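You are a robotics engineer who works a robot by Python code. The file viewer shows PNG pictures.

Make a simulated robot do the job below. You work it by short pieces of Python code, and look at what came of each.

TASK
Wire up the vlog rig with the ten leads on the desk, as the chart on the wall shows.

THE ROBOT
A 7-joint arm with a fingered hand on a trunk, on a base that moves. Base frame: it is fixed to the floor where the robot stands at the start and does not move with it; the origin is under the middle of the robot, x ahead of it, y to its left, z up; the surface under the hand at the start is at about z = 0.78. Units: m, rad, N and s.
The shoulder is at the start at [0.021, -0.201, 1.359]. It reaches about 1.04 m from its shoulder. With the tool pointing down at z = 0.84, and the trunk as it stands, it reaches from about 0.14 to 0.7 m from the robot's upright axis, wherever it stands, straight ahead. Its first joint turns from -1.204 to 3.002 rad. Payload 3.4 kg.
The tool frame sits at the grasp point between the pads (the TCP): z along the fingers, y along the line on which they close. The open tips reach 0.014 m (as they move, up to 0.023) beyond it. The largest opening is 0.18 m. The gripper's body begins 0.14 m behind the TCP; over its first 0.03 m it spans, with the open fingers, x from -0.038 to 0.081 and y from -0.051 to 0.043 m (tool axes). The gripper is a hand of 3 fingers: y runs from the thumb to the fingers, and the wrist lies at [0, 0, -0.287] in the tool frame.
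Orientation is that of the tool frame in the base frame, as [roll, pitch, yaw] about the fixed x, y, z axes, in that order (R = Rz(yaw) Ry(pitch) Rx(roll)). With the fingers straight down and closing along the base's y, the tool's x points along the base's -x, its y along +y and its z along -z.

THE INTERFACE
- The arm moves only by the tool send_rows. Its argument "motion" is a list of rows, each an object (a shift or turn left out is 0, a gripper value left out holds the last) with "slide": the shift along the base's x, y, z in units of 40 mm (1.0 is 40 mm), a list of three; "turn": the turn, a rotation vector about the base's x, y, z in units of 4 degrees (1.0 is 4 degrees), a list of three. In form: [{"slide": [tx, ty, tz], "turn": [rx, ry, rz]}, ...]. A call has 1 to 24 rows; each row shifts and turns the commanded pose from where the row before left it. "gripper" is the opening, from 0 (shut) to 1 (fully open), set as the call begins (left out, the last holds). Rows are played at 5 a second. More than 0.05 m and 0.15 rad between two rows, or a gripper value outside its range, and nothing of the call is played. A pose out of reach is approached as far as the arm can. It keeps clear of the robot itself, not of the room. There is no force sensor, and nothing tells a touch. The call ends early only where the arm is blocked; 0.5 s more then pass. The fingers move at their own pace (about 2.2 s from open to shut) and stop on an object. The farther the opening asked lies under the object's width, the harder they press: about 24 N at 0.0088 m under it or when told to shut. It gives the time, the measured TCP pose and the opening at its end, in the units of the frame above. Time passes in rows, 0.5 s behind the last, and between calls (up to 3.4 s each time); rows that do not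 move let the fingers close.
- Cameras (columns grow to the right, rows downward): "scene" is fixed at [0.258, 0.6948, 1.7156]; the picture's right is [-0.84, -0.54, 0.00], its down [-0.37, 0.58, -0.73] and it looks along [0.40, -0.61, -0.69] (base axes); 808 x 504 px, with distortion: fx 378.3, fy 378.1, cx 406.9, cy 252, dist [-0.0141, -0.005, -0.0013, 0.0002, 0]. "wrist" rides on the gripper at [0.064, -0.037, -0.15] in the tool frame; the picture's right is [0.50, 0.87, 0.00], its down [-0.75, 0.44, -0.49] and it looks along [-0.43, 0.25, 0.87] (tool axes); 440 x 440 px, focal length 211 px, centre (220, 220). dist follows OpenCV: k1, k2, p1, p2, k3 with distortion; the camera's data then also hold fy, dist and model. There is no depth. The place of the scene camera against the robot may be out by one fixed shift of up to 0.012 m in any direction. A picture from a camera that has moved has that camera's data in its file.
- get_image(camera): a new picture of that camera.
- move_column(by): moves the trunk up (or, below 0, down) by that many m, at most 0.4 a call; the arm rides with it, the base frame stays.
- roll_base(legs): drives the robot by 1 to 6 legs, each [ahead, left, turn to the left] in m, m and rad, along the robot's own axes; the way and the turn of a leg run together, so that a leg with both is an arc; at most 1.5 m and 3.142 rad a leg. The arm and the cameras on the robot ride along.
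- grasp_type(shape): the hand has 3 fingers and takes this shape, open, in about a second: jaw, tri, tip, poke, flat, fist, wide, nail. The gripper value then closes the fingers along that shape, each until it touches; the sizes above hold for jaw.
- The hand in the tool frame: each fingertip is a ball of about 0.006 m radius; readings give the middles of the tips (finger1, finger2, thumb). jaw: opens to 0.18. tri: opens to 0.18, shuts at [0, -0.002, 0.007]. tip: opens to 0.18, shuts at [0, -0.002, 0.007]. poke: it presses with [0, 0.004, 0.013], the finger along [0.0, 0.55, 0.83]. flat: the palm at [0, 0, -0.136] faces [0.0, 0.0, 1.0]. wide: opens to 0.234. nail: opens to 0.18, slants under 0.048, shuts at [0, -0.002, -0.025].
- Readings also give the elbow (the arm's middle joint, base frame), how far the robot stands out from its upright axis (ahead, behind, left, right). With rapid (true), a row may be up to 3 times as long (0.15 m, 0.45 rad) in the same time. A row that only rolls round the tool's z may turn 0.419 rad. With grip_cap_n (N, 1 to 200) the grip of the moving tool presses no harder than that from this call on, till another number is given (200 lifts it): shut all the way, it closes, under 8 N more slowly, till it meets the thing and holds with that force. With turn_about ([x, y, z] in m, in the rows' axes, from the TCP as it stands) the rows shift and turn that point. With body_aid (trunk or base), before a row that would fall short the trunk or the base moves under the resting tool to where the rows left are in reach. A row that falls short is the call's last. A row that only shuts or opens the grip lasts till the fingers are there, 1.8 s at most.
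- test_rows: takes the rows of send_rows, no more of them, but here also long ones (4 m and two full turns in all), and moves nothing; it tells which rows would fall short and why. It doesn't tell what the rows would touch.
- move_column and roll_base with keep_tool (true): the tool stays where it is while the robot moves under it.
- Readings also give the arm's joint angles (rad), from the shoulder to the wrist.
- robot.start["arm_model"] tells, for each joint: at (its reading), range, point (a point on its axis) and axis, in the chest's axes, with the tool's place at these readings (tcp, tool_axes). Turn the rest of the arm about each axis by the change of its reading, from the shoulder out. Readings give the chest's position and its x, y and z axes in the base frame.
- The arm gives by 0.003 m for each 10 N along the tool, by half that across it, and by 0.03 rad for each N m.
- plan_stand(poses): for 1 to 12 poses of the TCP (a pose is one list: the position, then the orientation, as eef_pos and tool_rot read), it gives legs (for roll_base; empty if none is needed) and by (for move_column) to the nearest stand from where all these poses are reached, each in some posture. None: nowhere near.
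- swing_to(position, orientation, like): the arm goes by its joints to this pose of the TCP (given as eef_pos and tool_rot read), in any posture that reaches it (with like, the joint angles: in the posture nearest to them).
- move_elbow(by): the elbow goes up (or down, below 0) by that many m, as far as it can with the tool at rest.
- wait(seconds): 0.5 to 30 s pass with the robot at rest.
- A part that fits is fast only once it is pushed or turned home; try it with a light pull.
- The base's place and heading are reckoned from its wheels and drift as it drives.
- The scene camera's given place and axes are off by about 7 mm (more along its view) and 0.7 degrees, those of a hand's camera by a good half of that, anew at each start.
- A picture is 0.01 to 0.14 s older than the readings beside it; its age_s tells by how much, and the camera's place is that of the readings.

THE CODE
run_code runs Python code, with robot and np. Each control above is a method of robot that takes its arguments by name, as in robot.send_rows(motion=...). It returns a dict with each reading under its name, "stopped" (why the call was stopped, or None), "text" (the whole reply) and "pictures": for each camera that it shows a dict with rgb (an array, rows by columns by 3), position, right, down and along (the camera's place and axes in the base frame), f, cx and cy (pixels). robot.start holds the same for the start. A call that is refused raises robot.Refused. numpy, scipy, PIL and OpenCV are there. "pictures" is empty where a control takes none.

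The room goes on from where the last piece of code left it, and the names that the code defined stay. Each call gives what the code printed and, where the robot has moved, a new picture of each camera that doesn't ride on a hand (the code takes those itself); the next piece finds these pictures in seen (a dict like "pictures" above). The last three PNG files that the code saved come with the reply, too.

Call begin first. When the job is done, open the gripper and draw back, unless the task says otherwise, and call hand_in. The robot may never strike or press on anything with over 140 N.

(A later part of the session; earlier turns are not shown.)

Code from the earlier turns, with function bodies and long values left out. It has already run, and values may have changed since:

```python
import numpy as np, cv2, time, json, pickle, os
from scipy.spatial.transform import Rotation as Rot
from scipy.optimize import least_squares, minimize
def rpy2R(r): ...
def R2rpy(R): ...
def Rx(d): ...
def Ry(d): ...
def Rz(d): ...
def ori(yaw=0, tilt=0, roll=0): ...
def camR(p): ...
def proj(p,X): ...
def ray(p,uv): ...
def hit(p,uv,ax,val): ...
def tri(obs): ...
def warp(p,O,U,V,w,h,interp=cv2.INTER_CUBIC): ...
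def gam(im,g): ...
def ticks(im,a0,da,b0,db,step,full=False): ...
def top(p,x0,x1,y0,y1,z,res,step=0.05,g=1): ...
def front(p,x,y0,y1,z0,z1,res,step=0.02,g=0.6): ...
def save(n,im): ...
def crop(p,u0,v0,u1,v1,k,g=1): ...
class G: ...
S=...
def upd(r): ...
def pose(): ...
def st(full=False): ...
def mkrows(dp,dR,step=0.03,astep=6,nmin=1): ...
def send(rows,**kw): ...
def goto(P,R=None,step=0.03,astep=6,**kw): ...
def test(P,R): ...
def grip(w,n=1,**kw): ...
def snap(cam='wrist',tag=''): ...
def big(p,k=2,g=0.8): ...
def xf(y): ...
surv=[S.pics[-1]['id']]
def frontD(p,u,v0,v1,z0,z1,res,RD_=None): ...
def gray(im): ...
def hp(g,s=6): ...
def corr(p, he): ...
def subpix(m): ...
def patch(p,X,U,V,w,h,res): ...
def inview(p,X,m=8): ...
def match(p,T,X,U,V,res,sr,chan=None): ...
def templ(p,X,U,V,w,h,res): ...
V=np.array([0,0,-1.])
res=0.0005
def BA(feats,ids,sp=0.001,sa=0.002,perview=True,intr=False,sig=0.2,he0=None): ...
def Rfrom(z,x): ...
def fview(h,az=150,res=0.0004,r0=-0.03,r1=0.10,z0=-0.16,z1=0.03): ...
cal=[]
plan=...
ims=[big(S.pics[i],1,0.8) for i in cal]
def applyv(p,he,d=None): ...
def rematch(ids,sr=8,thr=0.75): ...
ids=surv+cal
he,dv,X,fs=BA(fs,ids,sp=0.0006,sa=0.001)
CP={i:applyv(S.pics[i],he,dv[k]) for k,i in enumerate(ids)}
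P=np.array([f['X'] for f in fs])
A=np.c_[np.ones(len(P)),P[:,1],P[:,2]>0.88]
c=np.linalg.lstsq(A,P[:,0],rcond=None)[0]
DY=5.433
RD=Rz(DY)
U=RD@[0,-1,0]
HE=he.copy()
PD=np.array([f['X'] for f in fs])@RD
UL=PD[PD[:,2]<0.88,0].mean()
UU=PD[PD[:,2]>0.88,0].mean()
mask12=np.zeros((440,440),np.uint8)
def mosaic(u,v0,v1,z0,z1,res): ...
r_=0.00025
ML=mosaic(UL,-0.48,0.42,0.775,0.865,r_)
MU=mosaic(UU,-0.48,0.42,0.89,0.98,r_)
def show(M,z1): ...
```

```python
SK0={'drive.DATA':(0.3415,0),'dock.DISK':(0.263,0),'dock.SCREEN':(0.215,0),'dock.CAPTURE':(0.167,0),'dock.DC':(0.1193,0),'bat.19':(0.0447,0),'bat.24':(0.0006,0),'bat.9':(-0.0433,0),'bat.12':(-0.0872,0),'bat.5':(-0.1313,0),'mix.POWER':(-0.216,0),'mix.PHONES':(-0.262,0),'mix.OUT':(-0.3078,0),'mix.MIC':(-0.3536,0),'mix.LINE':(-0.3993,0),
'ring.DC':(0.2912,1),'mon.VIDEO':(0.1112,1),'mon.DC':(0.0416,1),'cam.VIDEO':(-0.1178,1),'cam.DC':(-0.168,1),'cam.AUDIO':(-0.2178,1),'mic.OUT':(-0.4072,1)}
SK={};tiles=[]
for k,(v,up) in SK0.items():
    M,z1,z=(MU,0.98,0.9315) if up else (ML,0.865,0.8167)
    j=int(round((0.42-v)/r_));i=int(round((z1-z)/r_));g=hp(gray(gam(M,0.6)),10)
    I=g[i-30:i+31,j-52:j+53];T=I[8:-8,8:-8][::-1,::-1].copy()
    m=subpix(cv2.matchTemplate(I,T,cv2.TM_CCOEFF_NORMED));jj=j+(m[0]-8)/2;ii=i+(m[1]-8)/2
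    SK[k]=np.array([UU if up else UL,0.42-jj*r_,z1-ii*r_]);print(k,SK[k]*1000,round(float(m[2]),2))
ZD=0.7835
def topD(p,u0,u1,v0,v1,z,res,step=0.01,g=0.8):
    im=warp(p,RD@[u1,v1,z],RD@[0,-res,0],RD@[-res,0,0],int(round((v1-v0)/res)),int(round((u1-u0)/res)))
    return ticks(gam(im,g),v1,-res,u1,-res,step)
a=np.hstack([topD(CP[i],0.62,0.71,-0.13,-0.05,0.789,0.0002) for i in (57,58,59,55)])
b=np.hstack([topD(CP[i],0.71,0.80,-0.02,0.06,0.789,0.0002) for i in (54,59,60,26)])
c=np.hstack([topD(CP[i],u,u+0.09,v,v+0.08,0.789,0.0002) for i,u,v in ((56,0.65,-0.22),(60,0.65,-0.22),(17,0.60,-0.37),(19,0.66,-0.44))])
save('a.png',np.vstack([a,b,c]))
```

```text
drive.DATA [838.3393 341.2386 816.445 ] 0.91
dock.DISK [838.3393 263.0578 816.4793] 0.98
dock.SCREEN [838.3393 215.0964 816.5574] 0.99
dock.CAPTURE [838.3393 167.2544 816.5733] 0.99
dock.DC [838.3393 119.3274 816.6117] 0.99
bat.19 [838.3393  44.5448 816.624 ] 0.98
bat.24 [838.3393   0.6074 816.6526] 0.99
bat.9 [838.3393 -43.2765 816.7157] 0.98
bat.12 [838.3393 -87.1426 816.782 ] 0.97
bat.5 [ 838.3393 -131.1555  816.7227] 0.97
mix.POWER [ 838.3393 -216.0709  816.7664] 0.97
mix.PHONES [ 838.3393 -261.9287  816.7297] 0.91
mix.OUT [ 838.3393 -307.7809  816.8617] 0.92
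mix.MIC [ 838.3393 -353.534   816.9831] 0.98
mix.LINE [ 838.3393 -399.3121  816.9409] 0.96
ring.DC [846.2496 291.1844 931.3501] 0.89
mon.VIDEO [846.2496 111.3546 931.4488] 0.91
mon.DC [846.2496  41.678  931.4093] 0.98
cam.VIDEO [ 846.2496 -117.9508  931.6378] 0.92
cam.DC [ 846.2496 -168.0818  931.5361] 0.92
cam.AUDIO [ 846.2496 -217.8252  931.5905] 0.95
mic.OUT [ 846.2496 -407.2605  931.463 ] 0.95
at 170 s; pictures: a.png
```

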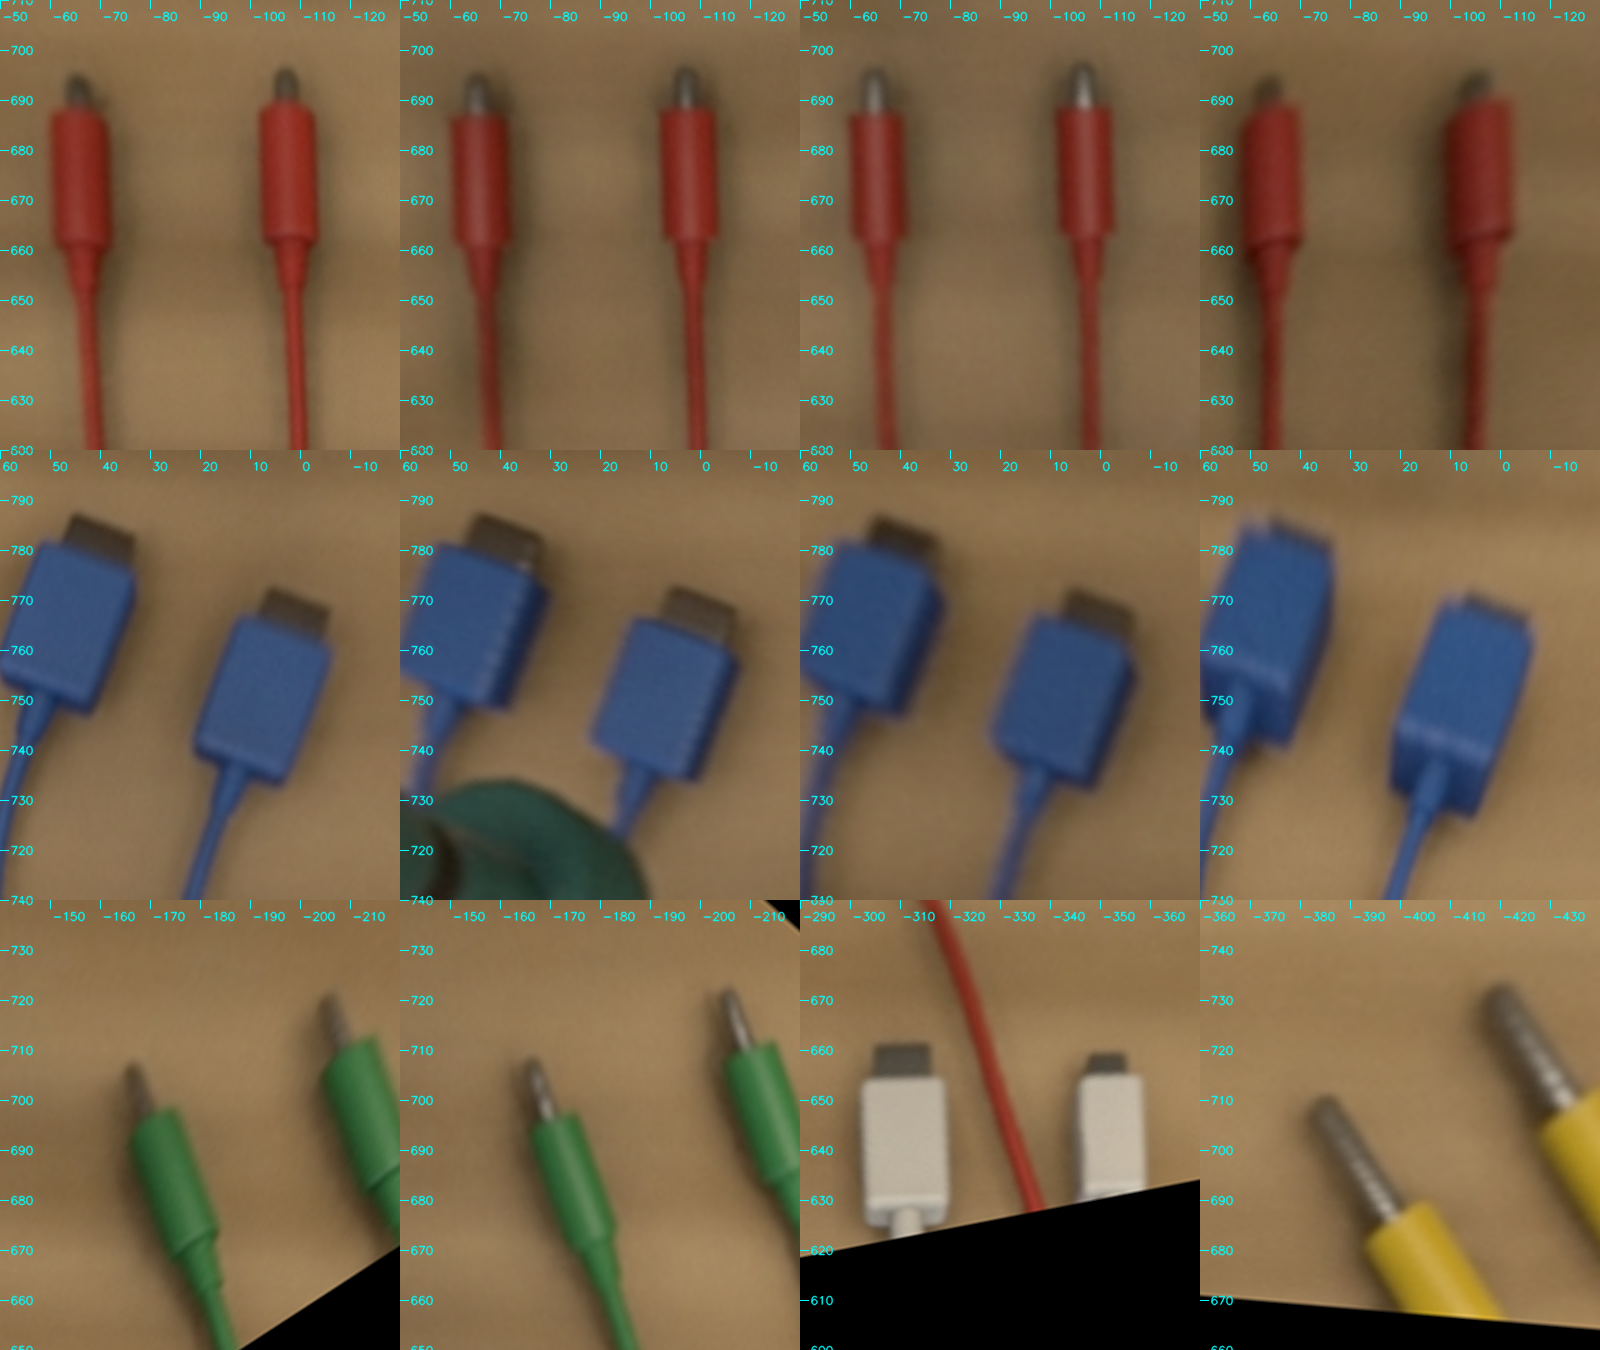

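```python
ws=[p for p in S.pics if p['cam']=='wrist']
MP=np.mean([rpy2R(p['r']['tool_rot']).T@(p['position']-p['r']['eef_pos']) for p in ws],0)
MR=Rot.from_matrix([rpy2R(p['r']['tool_rot']).T@camR(p) for p in ws]).mean().as_matrix()
print(MP,MR)
MP=np.array([0.0638,-0.0368,-0.1503])
# true mount in the tool frame
TP=MP+MR@HE[:3];TR=MR@Rot.from_rotvec(HE[3:6]).as_matrix();print(TP,TR)
for f in fs: f['T']=templ(CP[f['ref']],f['X'],U,V,48,32,0.0005)
S.W=(np.eye(3),np.zeros(3))   # map = W[0] @ base + W[1]
lib3=r'''
def setpose(q,C,R):
    q=dict(q);q['position']=C;q['right'],q['down'],q['along']=R.T;return q
def raw(p):
    q=corr(p,HE);return setpose(q,S.W[0]@q['position']+S.W[1],S.W[0]@camR(q))
def toolof(q):
    R=camR(q)@TR.T;return q['position']-R@TP,R
def loc(p,sr=10,sp=0.0008,sa=0.001,verbose=False,q0=None,its=1):
    q0=raw(p) if q0 is None else q0;q=q0
    for it in range(its):
        Xs=[];uv=[];ww=[]
        for f in fs:
            d=f['X']-q['position'];n=np.linalg.norm(d)
            if not inview(q,f['X']) or n>0.5 or d@RD[:,0]/n<0.3: continue
            m=match(q,f['T'],f['X'],U,V,0.0005,sr if it==0 else 6)
            if m and m[1]>0.72: Xs.append(f['X']);uv.append(m[0]);ww.append(1 if m[1]>0.85 else 0.4)
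        if len(Xs)<2:
            q=dict(q);q['n']=0;q['rms']=9;q['sd']=np.ones(3)*sp;break
        Xs=np.array(Xs);uv=np.array(uv);ww=np.array(ww)[:,None];R0_=camR(q0)
        def mk(x): return setpose(q0,q0['position']+x[:3]*1e-3,Rot.from_rotvec(x[3:]*1e-3).as_matrix()@R0_)
        w=np.ones((len(Xs),1));x=np.zeros(6)
        for k in range(5):
            r=least_squares(lambda x:np.r_[((proj(mk(x),Xs)-uv)*ww*w/0.1).ravel(),x[:3]*1e-3/sp,x[3:]*1e-3/sa],x,method='lm');x=r.x
            e=np.linalg.norm(proj(mk(x),Xs)-uv,axis=1);w=1/np.sqrt(1+(e[:,None]/max(0.15,np.median(e)*1.5))**4)
        q=mk(x);q['n']=int((e<0.4).sum());q['rms']=float(np.median(e));q['dx']=x
        Cv=np.linalg.inv(r.jac.T@r.jac);a=toolof(q)[0]-q['position'];J=np.c_[np.eye(3),np.cross(np.eye(3),a).T];q['sd']=np.sqrt(np.diag(J@Cv@J.T))*1e-3
    if verbose: print('loc n',q['n'],'rms %.2f'%q['rms'],'dx',q.get('dx'),'sd',q['sd']*1000)
    p['q']={k:v for k,v in q.items() if k!='q'}
    return q
def look(tag='',**kw):
    q=loc(snap(tag=tag),**kw);S.q=q;return q
def toolD(q):
    P,R=toolof(q);return RD.T@P,RD.T@R
def D2B(P,R=None):
    Pb=S.W[0].T@(RD@np.array(P)-S.W[1])
    return Pb if R is None else (Pb,S.W[0].T@RD@R)
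def gotoD(P,R,**kw): return goto(*D2B(P,R),**kw)
def testD(P,R): return test(*D2B(P,R))
def rel(d=(0,0,0),rv=(0,0,0),step=0.01,astep=4,about=None,nmin=1,**kw):
    # relative move in desk axes (m, degrees)
    Q=S.W[0].T@RD
    if about is not None: kw['turn_about']=list(map(float,Q@np.array(about)))
    return send(mkrows(Q@np.array(d,float),Rot.from_rotvec(Q@np.array(rv,float),degrees=True).as_matrix(),step,astep,nmin),**kw)
def rerr(Rt,R): return Rot.from_matrix(Rt@R.T).as_rotvec(degrees=True)
def servo(P,R,tol=0.0004,n=3,**kw):
    for k in range(n):
        q=look();Pn,Rn=toolD(q);e=np.array(P)-Pn;a=rerr(R,Rn)
        if np.linalg.norm(e)<tol and np.linalg.norm(a)<0.4: return q
        rel(e,a,**kw)
    return look()
'''
open('lib3.py','w').write(lib3);exec(lib3)
goto([0.62,-0.03,0.92],ori(5,0));grip(0.018,n=4)
Pp=np.array([0.72,-0.15,ZD+0.035]);Rp=ori(0,0)
Pp=np.array([0.70,-0.145,ZD+0.035])
Pp=np.array([0.56,-0.175,ZD+0.04])
print(testD(Pp,Rp)[:100])
gotoD(Pp+[0,0,0.03],Rp);q=look(verbose=True);print(toolD(q)[0],RD.T@S.r['eef_pos']);st(1)
save('a.png',big(q))
```

```text
[ 0.0638 -0.0365 -0.1503] [[ 0.4998 -0.7539 -0.4264]
 [ 0.8661  0.4352  0.2459]
 [ 0.0002 -0.4922  0.8705]]
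[ 0.0657 -0.0373 -0.1515] [[ 0.4884 -0.7603 -0.4282]
 [ 0.8726  0.4244  0.2418]
 [-0.0021 -0.4918  0.8707]]
every row is in reach
fingertips at the last pose, as now bent (base frame): [[0.56, -0.113, 0.818],
goto err [ 0.0007 -0.0042 -0.0006] [-0.1422 -0.0716 -0.3878]
loc n 11 rms 0.06 dx [ 0.5638  0.4184  0.0994  1.5968  0.0727 -0.3961] sd [0.1402 0.2232 0.2446]
[ 0.5601 -0.1703  0.854 ] [ 0.5597 -0.1708  0.8541]
t 175.4 pos [0.5734, -0.117, 0.8541] rot [3.139, -0.001, -3.04] w 0.0192 jaw
 tips [[0.0127, 0.0072, 0.0069], [-0.0141, 0.0061, 0.0071], [0.0001, -0.0146, 0.007]] 
 q [1.96, 0.534, -2.19, 1.883, 1.728, -1.07, -0.452] elbow [0.3666, -0.3726, 1.31] trunk [-0.32, 0.222] base [-0.0029, 0.0007, -0.003] chest [0.0214, -0.0037, 1.2162]
at 175 s; pictures: scene, a.png
```

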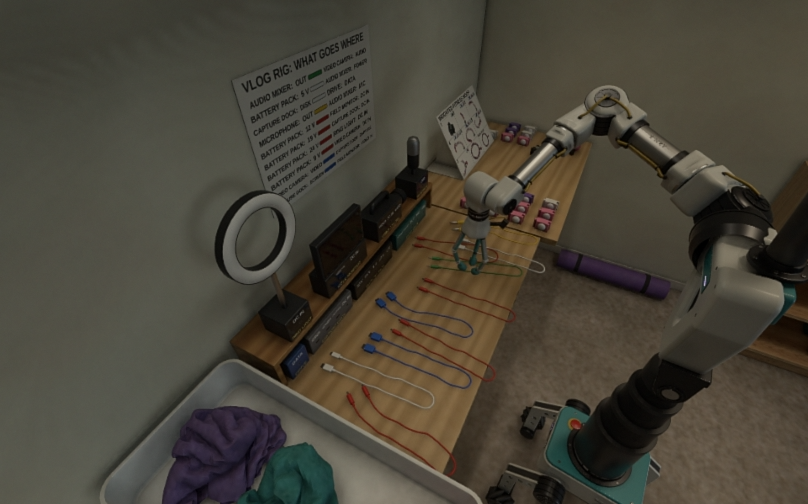

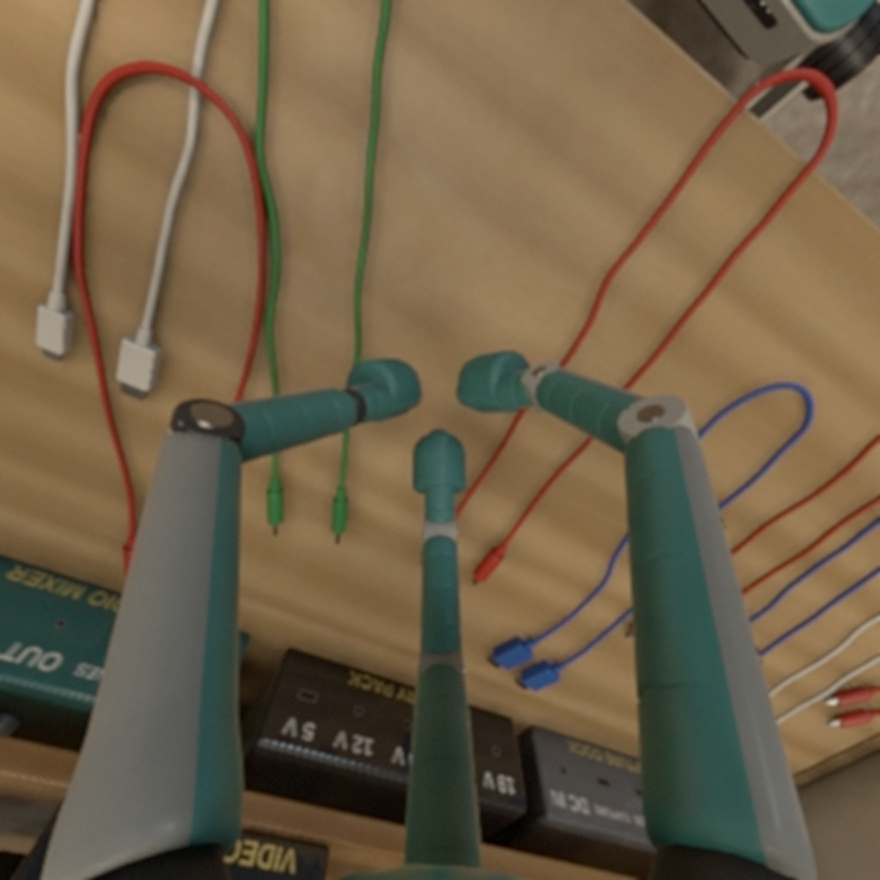

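```python
q=servo([0.56,-0.172,ZD+0.03],ori(0,0));print(toolD(q)[0],rerr(ori(0,0),toolD(q)[1]))
def probe(n,dz=0.001,stop=0.0022):
    q=look();z0=toolD(q)[0][2];out=[]
    for k in range(1,n+1):
        rel([0,0,-dz]);q=look();P,R=toolD(q);out.append(q)
        lag=P[2]-(z0-k*dz)
        print(k,'h %.2f lag %.2f'%((P[2]-ZD)*1000,lag*1000),(P[:2]*1000).round(2),'n',q['n'],'w',S.r['width'],np.array(S.r['fingertips'])[:,2]*1000)
        if lag>stop: break
    return out
o=probe(18)
save('a.png',np.hstack([crop(x,150,140,290,280,3,0.8) for x in (o[0],o[-5],o[-3],o[-1])]))
rel([0,0,0.02])
```

```text
[ 0.56   -0.1718  0.8126] [-0.4147 -0.2755  0.1415]
1 h 28.62 lag 0.54 [ 559.5  -171.41] n 7 w 0.0192 [6.9 7.1 7. ]
2 h 27.47 lag 0.40 [ 559.35 -172.65] n 7 w 0.0192 [6.9 7.1 7. ]
3 h 26.23 lag 0.16 [ 559.31 -172.11] n 7 w 0.0192 [6.9 7.1 7. ]
4 h 25.21 lag 0.14 [ 558.84 -172.42] n 7 w 0.0192 [6.9 7.1 7. ]
5 h 23.87 lag -0.21 [ 559.14 -172.78] n 7 w 0.0192 [6.9 7.1 7. ]
6 h 23.69 lag 0.61 [ 559.23 -172.81] n 7 w 0.0192 [6.9 7.1 7. ]
7 h 22.52 lag 0.44 [ 559.65 -172.8 ] n 6 w 0.0192 [6.9 7.1 7. ]
8 h 21.08 lag 0.00 [ 560.06 -172.47] n 6 w 0.0192 [6.9 7.1 7. ]
9 h 20.12 lag 0.04 [ 559.43 -172.04] n 6 w 0.0192 [6.9 7.1 7. ]
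10 h 20.01 lag 0.93 [ 559.12 -172.08] n 6 w 0.0192 [6.9 7.1 7. ]
11 h 18.35 lag 0.27 [ 559.97 -172.77] n 6 w 0.0192 [6.9 7.1 7. ]
12 h 16.95 lag -0.13 [ 559.81 -173.05] n 6 w 0.0192 [6.9 7.1 7. ]
13 h 16.06 lag -0.01 [ 560.1  -173.04] n 6 w 0.0192 [6.9 7.1 7. ]
14 h 14.95 lag -0.13 [ 560.25 -172.12] n 5 w 0.0192 [6.9 7.1 7. ]
15 h 13.81 lag -0.26 [ 559.94 -172.56] n 5 w 0.0192 [6.9 7.1 7. ]
16 h 13.63 lag 0.56 [ 559.89 -172.61] n 5 w 0.0192 [6.9 7.1 7. ]
17 h 11.88 lag -0.20 [ 559.08 -172.76] n 5 w 0.0192 [6.9 7.1 7. ]
18 h 11.68 lag 0.60 [ 559.46 -172.84] n 5 w 0.0192 [6.9 7.1 7. ]
at 188 s; pictures: scene, a.png
```

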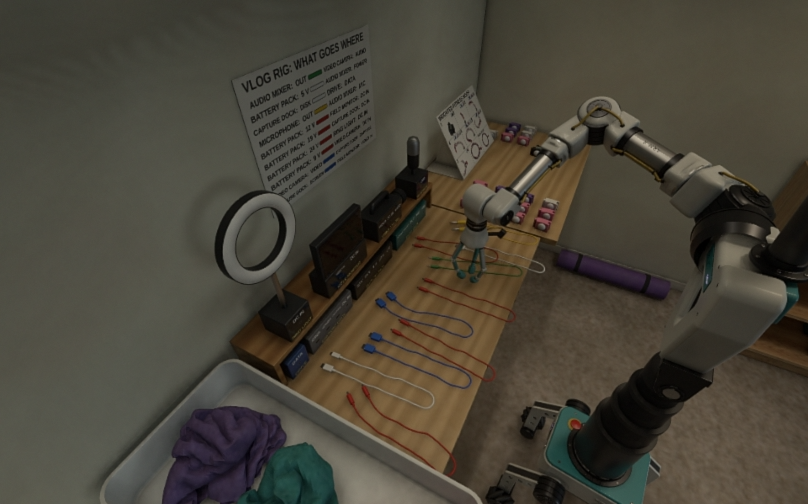

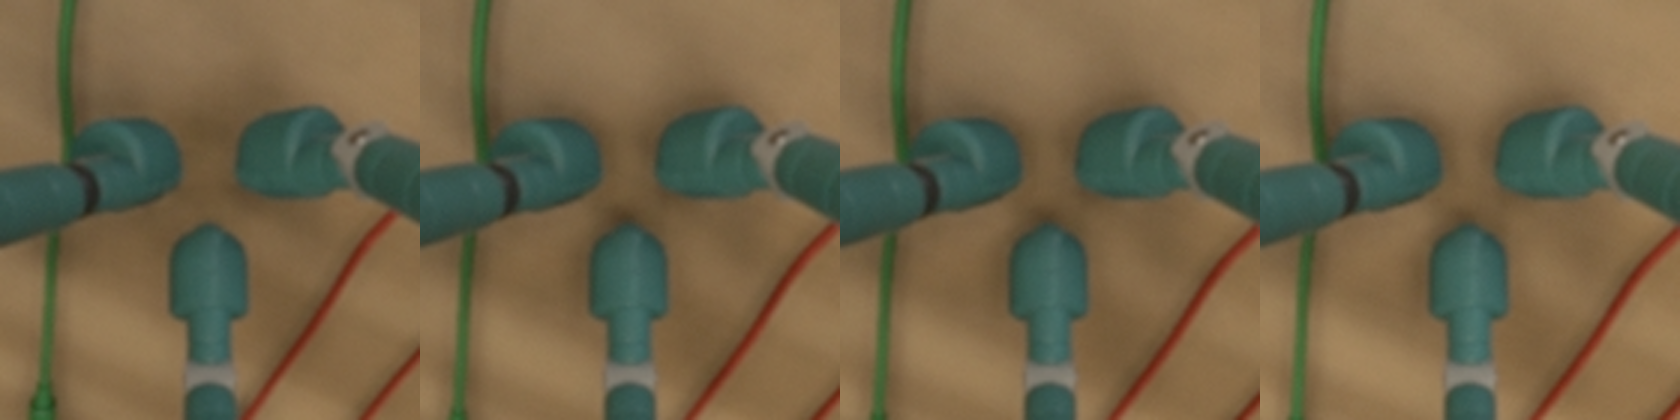

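```python
def tipshift(a,b):
    out=[]
    for (u0,v0,u1,v1) in ((160,178,212,212),(227,173,285,208),(205,212,236,262)):
        A=a['rgb'].astype(np.float32);B=b['rgb'].astype(np.float32)
        fa=(A[...,1]-A[...,0])/(A.sum(2)+20);fb=(B[...,1]-B[...,0])/(B.sum(2)+20)
        m=subpix(cv2.matchTemplate(fb[v0-6:v1+6,u0-6:u1+6],fa[v0:v1,u0:u1],cv2.TM_CCOEFF_NORMED))
        out+= [np.nan,np.nan] if m is None else [m[0]-6,m[1]-6]
    return np.round(out,2)
for k in (4,8,10,12,14,15,16,17): print(k,tipshift(o[0],o[k]))
rel([0,0,-0.018])
o2=probe(7)
for x in o2: print(tipshift(o[0],x))
rel([0,0,0.02])
save('a.png',np.hstack([crop(x,150,140,290,280,3,0.8) for x in (o[0],o2[0],o2[-3],o2[-1])]))
```

```text
4 [-0.03 -0.03 -0.03  0.   -0.01 -0.03]
8 [-0.67  0.07 -0.01 -0.03 -0.01 -0.12]
10 [-0.6   0.05 -0.02 -0.05  0.01 -0.15]
12 [-0.56  0.06  0.   -0.04  0.01 -0.17]
14 [-1.11  0.13  0.01 -0.06 -0.02 -0.14]
15 [-1.15  0.16  0.03 -0.04  0.   -0.15]
16 [-1.53  0.2  -0.   -0.04 -0.02 -0.09]
17 [-1.47  0.18  0.01 -0.06 -0.01 -0.09]
1 h 11.83 lag -0.61 [ 559.99 -172.53] n 5 w 0.0192 [6.9 7.1 7. ]
2 h 11.46 lag 0.01 [ 559.86 -172.81] n 6 w 0.0189 [6.9 7.1 7. ]
3 h 11.93 lag 1.48 [ 559.83 -172.  ] n 5 w 0.0176 [6.9 6.9 7. ]
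4 h 11.45 lag 2.00 [ 560.   -172.23] n 5 w 0.02 [6.9 6.9 7. ]
5 h 11.82 lag 3.37 [ 559.91 -172.41] n 5 w 0.0177 [6.9 6.4 7. ]
[-1.59  0.24  0.02 -0.07 -0.01 -0.13]
[-1.38  0.32  0.03 -0.05  0.03 -0.08]
[-1.65 -0.02 -0.02 -0.07 -0.38 -0.65]
[-1.89  0.14  0.05 -0.05 -0.04 -0.21]
[-1.68  0.01 -0.1   0.01  0.58 -0.48]
at 193 s; pictures: scene, a.png
```

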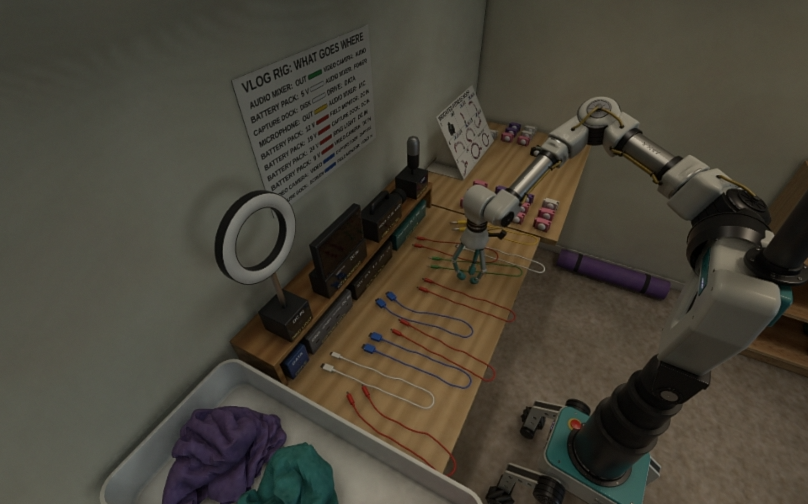

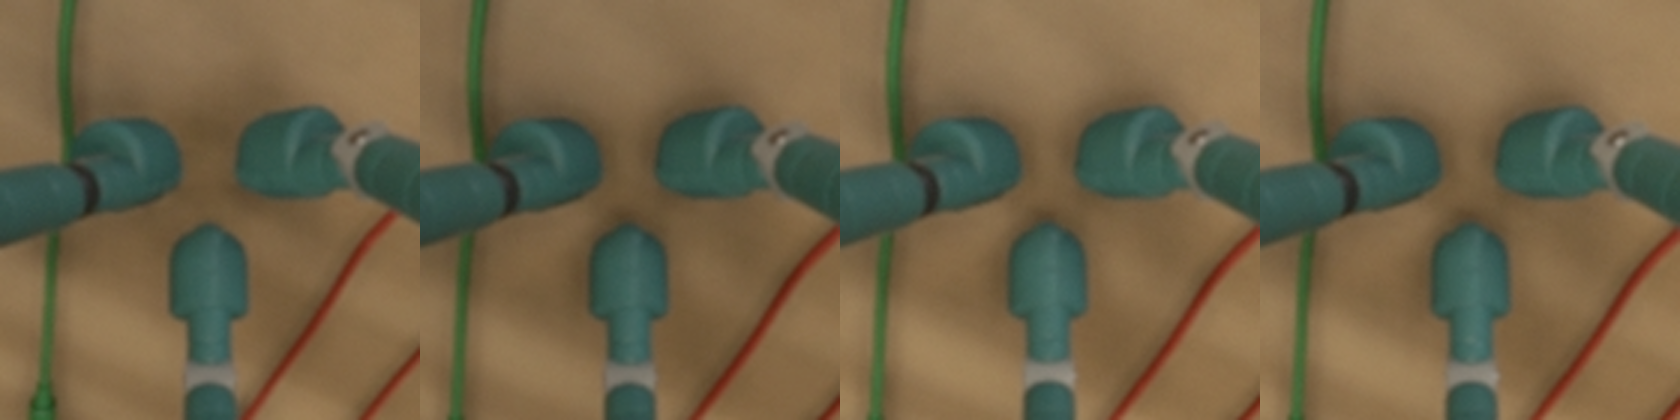

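```python
camT=dict(position=TP,right=TR[:,0],down=TR[:,1],along=TR[:,2],f=211.4,cx=219.5,cy=219.5)
def tips(r,z=0.007): return np.array([[0.866*r,0.5*r,z],[-0.866*r,0.5*r,z],[0,-r,z]])
def ov(q,u0,v0,u1,v1,k,circ=(),pts=(),g=0.8,cam=None):
    im=np.ascontiguousarray(crop(q,u0,v0,u1,v1,k,g));cam=cam or q
    f=lambda X:tuple(((proj(cam,X)-[u0,v0]+0.5)*k*16-8).round().astype(int).tolist())
    for X,r in circ: cv2.circle(im,f(X),int(16*k*r*cam['f']/((X-cam['position'])@cam['along'])),(255,255,0),1,cv2.LINE_AA,4)
    for L in pts:
        for a,b in zip(L[:-1],L[1:]): cv2.line(im,f(a),f(b),(255,255,0),1,cv2.LINE_AA,4)
    return im
a=ov(o[0],160,160,280,270,6,[(t,0.006) for t in tips(0.015)],cam=camT)
b=ov(o2[-1],160,160,280,270,6,[(t,0.006) for t in tips(0.015)],cam=camT)
c=ov(S.pics[51],90,130,350,310,4,[(t,0.006) for t in tips(0.066)],cam=camT)
save('a.png',np.hstack([a,b]));save('b.png',c)
```

```text
at 193 s; pictures: a.png, b.png
```

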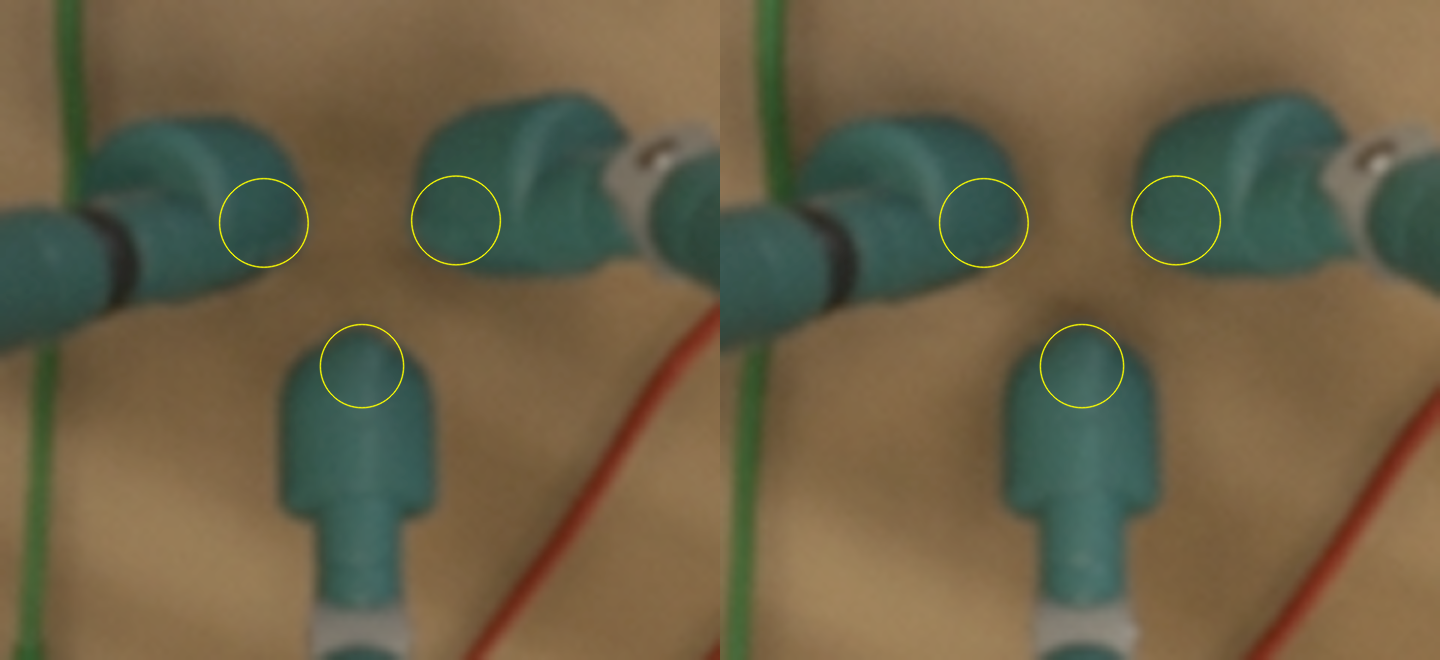

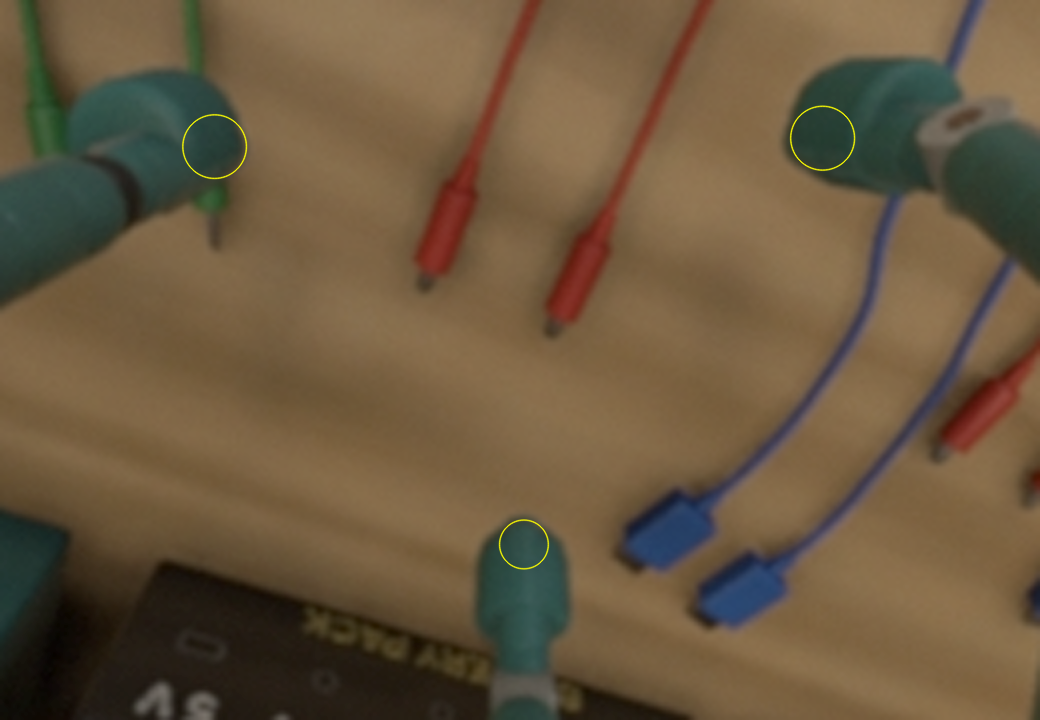

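```python
def oriC(yaw=0,tilt=0,front=1,roll=0):
    # one finger ahead (over the plug), two fingers behind and to the sides; front: 0 finger1, 1 finger2, 2 thumb
    az={0:30,1:150,2:270}[front]
    return ori(yaw,tilt,roll)@Rz(180-az)
print(oriC(0,0,1).T@[1,0,0], oriC(0,0,2).T@[1,0,0],oriC(0,0,0).T@[1,0,0])
```

```text
[-0.866  0.5    0.   ] [-0. -1.  0.] [0.866 0.5   0.   ]
at 193 s; pictures: none, as the robot has not moved
```

```python
Rt=oriC(0,45,1)
def lowest(R,r,rad=0.006): return -((tips(r)@R.T)[:,2].min()-rad)
print('ball-only contact height',lowest(Rt,0.015))
P=[0.58,-0.165,ZD+0.04];print(testD(P,Rt)[:80])
rel([0,0,0.02]);gotoD(P,Rt);st(1)
q=servo([0.58,-0.165,ZD+0.026],Rt);print(toolD(q)[0],rerr(Rt,toolD(q)[1]))
o3=probe(16)
rel([0,0,0.02])
save('a.png',np.hstack([crop(x,150,140,290,280,3,0.8) for x in (o3[0],o3[-5],o3[-3],o3[-1])]))
```

```text
ball-only contact height 0.016253048327204936
every row is in reach
fingertips at the last pose, as now bent (base frame): [[0
t 195.9 pos [0.5943, -0.1088, 0.8238] rot [2.679, 0.659, 2.553] w 0.0176 jaw
 tips [[0.0133, 0.0072, 0.0081], [-0.0128, 0.008, 0.0083], [0.0001, -0.0146, 0.007]] 
 q [1.52, 0.803, -2.159, 2.239, 0.194, -1.203, 0.798] elbow [0.3206, -0.4593, 1.1539] trunk [-0.315, 0.228] base [-0.0029, 0.0006, -0.003] chest [0.0218, -0.004, 1.2044]
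[ 0.5807 -0.1652  0.8093] [-0.0321 -0.1075  0.3614]
1 h 25.78 lag 0.92 [ 580.54 -166.06] n 21 w 0.0176 [8.1 8.3 7. ]
2 h 23.75 lag -0.11 [ 580.31 -165.82] n 22 w 0.0176 [8.1 8.3 7. ]
3 h 23.49 lag 0.63 [ 580.51 -165.69] n 21 w 0.0176 [8.1 8.3 7. ]
4 h 22.57 lag 0.71 [ 581.01 -165.84] n 21 w 0.0176 [8.1 8.3 7. ]
5 h 22.44 lag 1.57 [ 581.02 -165.9 ] n 21 w 0.0176 [8.1 8.3 7. ]
6 h 20.03 lag 0.16 [ 580.87 -166.27] n 21 w 0.0176 [8.1 8.3 7. ]
7 h 18.97 lag 0.11 [ 580.87 -167.06] n 21 w 0.0176 [8.1 8.3 7. ]
8 h 18.84 lag 0.98 [ 580.84 -166.88] n 21 w 0.0176 [8.1 8.3 7. ]
9 h 17.75 lag 0.89 [ 580.58 -166.42] n 21 w 0.0176 [8.1 8.3 7. ]
10 h 17.52 lag 1.65 [ 580.44 -166.48] n 21 w 0.0176 [8.1 8.3 7. ]
11 h 16.17 lag 1.31 [ 580.56 -166.56] n 20 w 0.0176 [8.1 8.3 7. ]
12 h 15.50 lag 1.64 [ 580.68 -166.56] n 20 w 0.0173 [8.1 8.3 7. ]
13 h 15.54 lag 2.68 [ 580.16 -167.08] n 19 w 0.0172 [6.8 8.3 6.6]
at 206 s; pictures: scene, a.png
```

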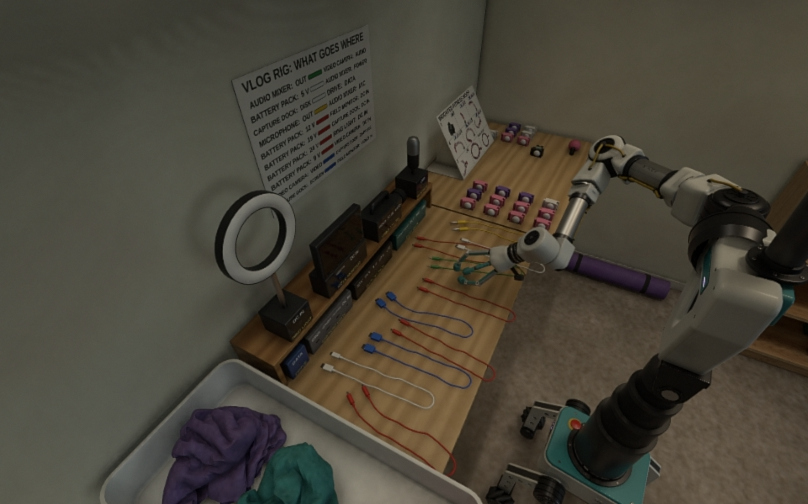

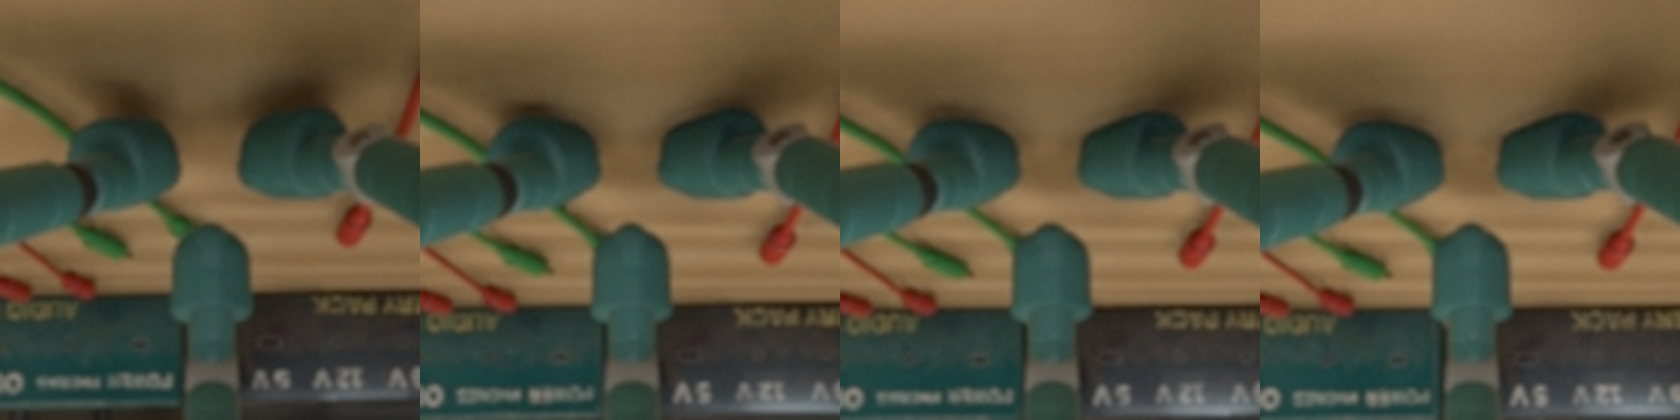

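```python
AZ={0:30,1:150,2:270}
def efront(front): a=np.radians(AZ[front]);return np.array([np.cos(a),np.sin(a),0])
def rgrip(W): return (W/2+0.006)/0.866
def pinchT(W,front): return -0.5*rgrip(W)*efront(front)+[0,0,0.007]
ZB=ZD+0.0052   # ball-middle height when it stands on the desk (from the touch tests)
W_=0.011;front=1;tilt=45
ax=Rz(2)@[1,0,0];sh=np.array([0.687,-0.0655,ZD+0.0055]);pin=sh-0.019*ax
Rg=oriC(2,tilt,front);Pg=np.array([pin[0],pin[1],ZB])-Rg@pinchT(W_,front)
rel([0,0,0.03]);grip(0.028,n=2)
gotoD(Pg+[0,0,0.04],Rg);q=servo(Pg+[0,0,0.008],Rg);print(toolD(q)[0]-Pg,rerr(Rg,toolD(q)[1]),q['n'],q['sd']);st(1)
def W3(P): return np.array(P)@RD.T
L=[W3([sh+ax*0.009,sh,sh-ax*0.026])]
save('a.png',ov(q,140,120,300,280,6,pts=L))
```

```text
[0.0004 0.0008 0.0074] [-0.2073 -0.2913  0.062 ] 29 [0.0001 0.0001 0.0001]
t 211.6 pos [0.6713, -0.0028, 0.8047] rot [2.676, 0.654, 2.584] w 0.028 jaw
 tips [[0.0171, 0.0096, 0.0078], [-0.0181, 0.0106, 0.0072], [0.0006, -0.0202, 0.0078]] 
 q [1.473, 0.478, -2.093, 1.887, 0.332, -1.112, 0.796] elbow [0.3871, -0.3541, 1.1457] trunk [-0.324, 0.218] base [-0.0029, 0.0006, -0.003] chest [0.0196, -0.0033, 1.2162]
at 212 s; pictures: scene, a.png
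```

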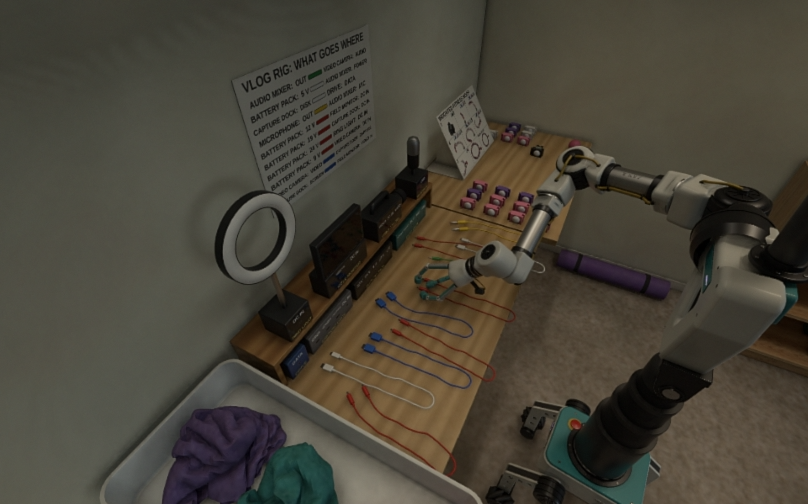

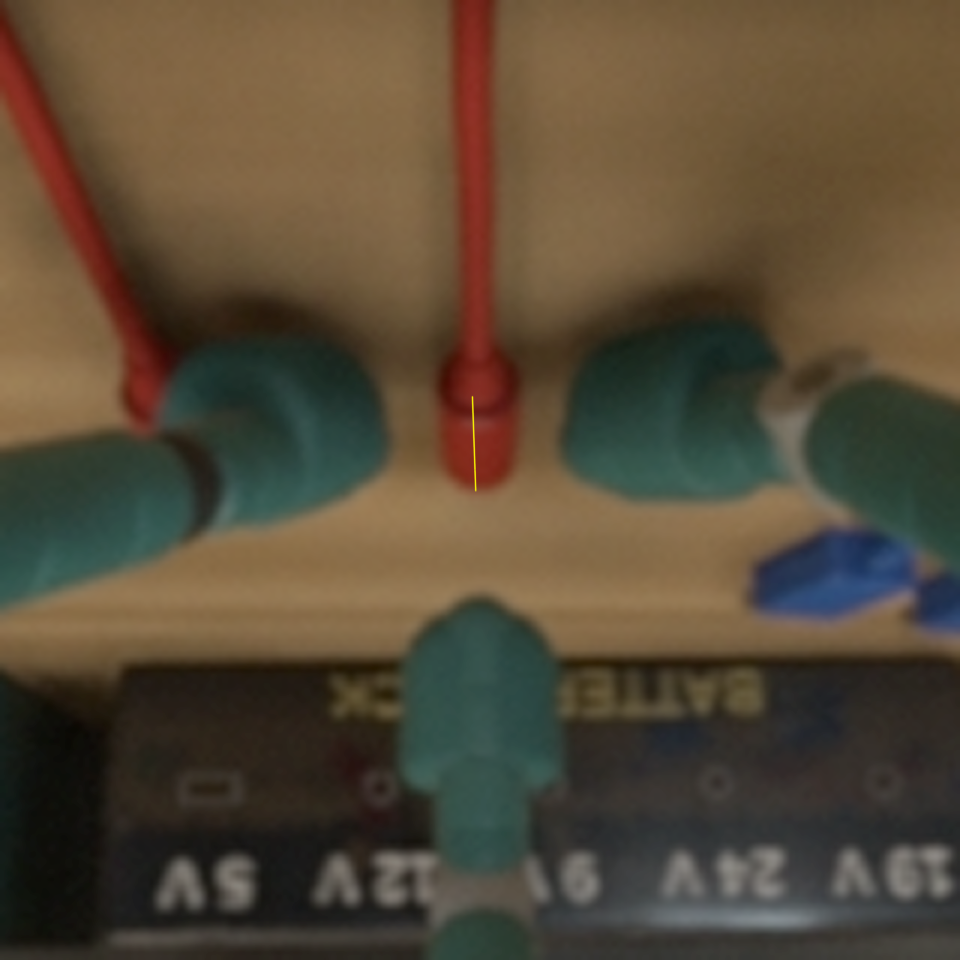

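```python
g0=q
grip(0.020,n=2)
q=servo(Pg+[0,0,0.001],Rg,n=2);print(toolD(q)[0]-Pg)
rel([0,0,-0.0012]);g1=look();print(toolD(g1)[0]-Pg,S.r['width'],S.r['fingertips'])
grip(0.007,n=5);g2=look();print(toolD(g2)[0]-Pg,S.r['width'],S.r['fingertips'])
rel([0,0,0.008],step=0.004);g3=look();print(toolD(g3)[0]-Pg,S.r['width'],S.r['fingertips'])
rel([0,0,0.025],step=0.008);g4=look();print(toolD(g4)[0]-Pg,S.r['width'],S.r['fingertips'])
save('a.png',np.vstack([np.hstack([crop(x,170,150,270,240,8,0.7) for x in r]) for r in ((g1,g2),(g3,g4))]))
sc=snap('scene');uv=proj(sc,np.array(S.r['eef_pos'])).astype(int);save('b.png',crop(sc,uv[0]-40,uv[1]-40,uv[0]+80,uv[1]+40,8,0.7))
```

```text
[0.0002 0.0001 0.0014]
[-0.0001 -0.0004  0.001 ] 0.0197 [[0.0144, 0.0079, 0.0073], [-0.0144, 0.0076, 0.007], [0.0002, -0.0161, 0.0074]]
[-0.0001  0.0004  0.0011] 0.0097 [[0.0036, 0.007, 0.0062], [-0.0019, 0.0014, 0.0042], [0.0001, -0.0081, 0.0064]]
[-0.0004 -0.0002  0.0074] 0.006 [[0.0069, 0.0043, 0.0071], [-0.0082, 0.0036, 0.007], [0.0002, -0.0084, 0.0072]]
[-0.0007 -0.0004  0.0322] 0.0068 [[0.0083, 0.0052, 0.0071], [-0.0084, 0.0046, 0.0072], [0.0002, -0.0084, 0.0072]]
at 218 s; pictures: scene, a.png, b.png
```

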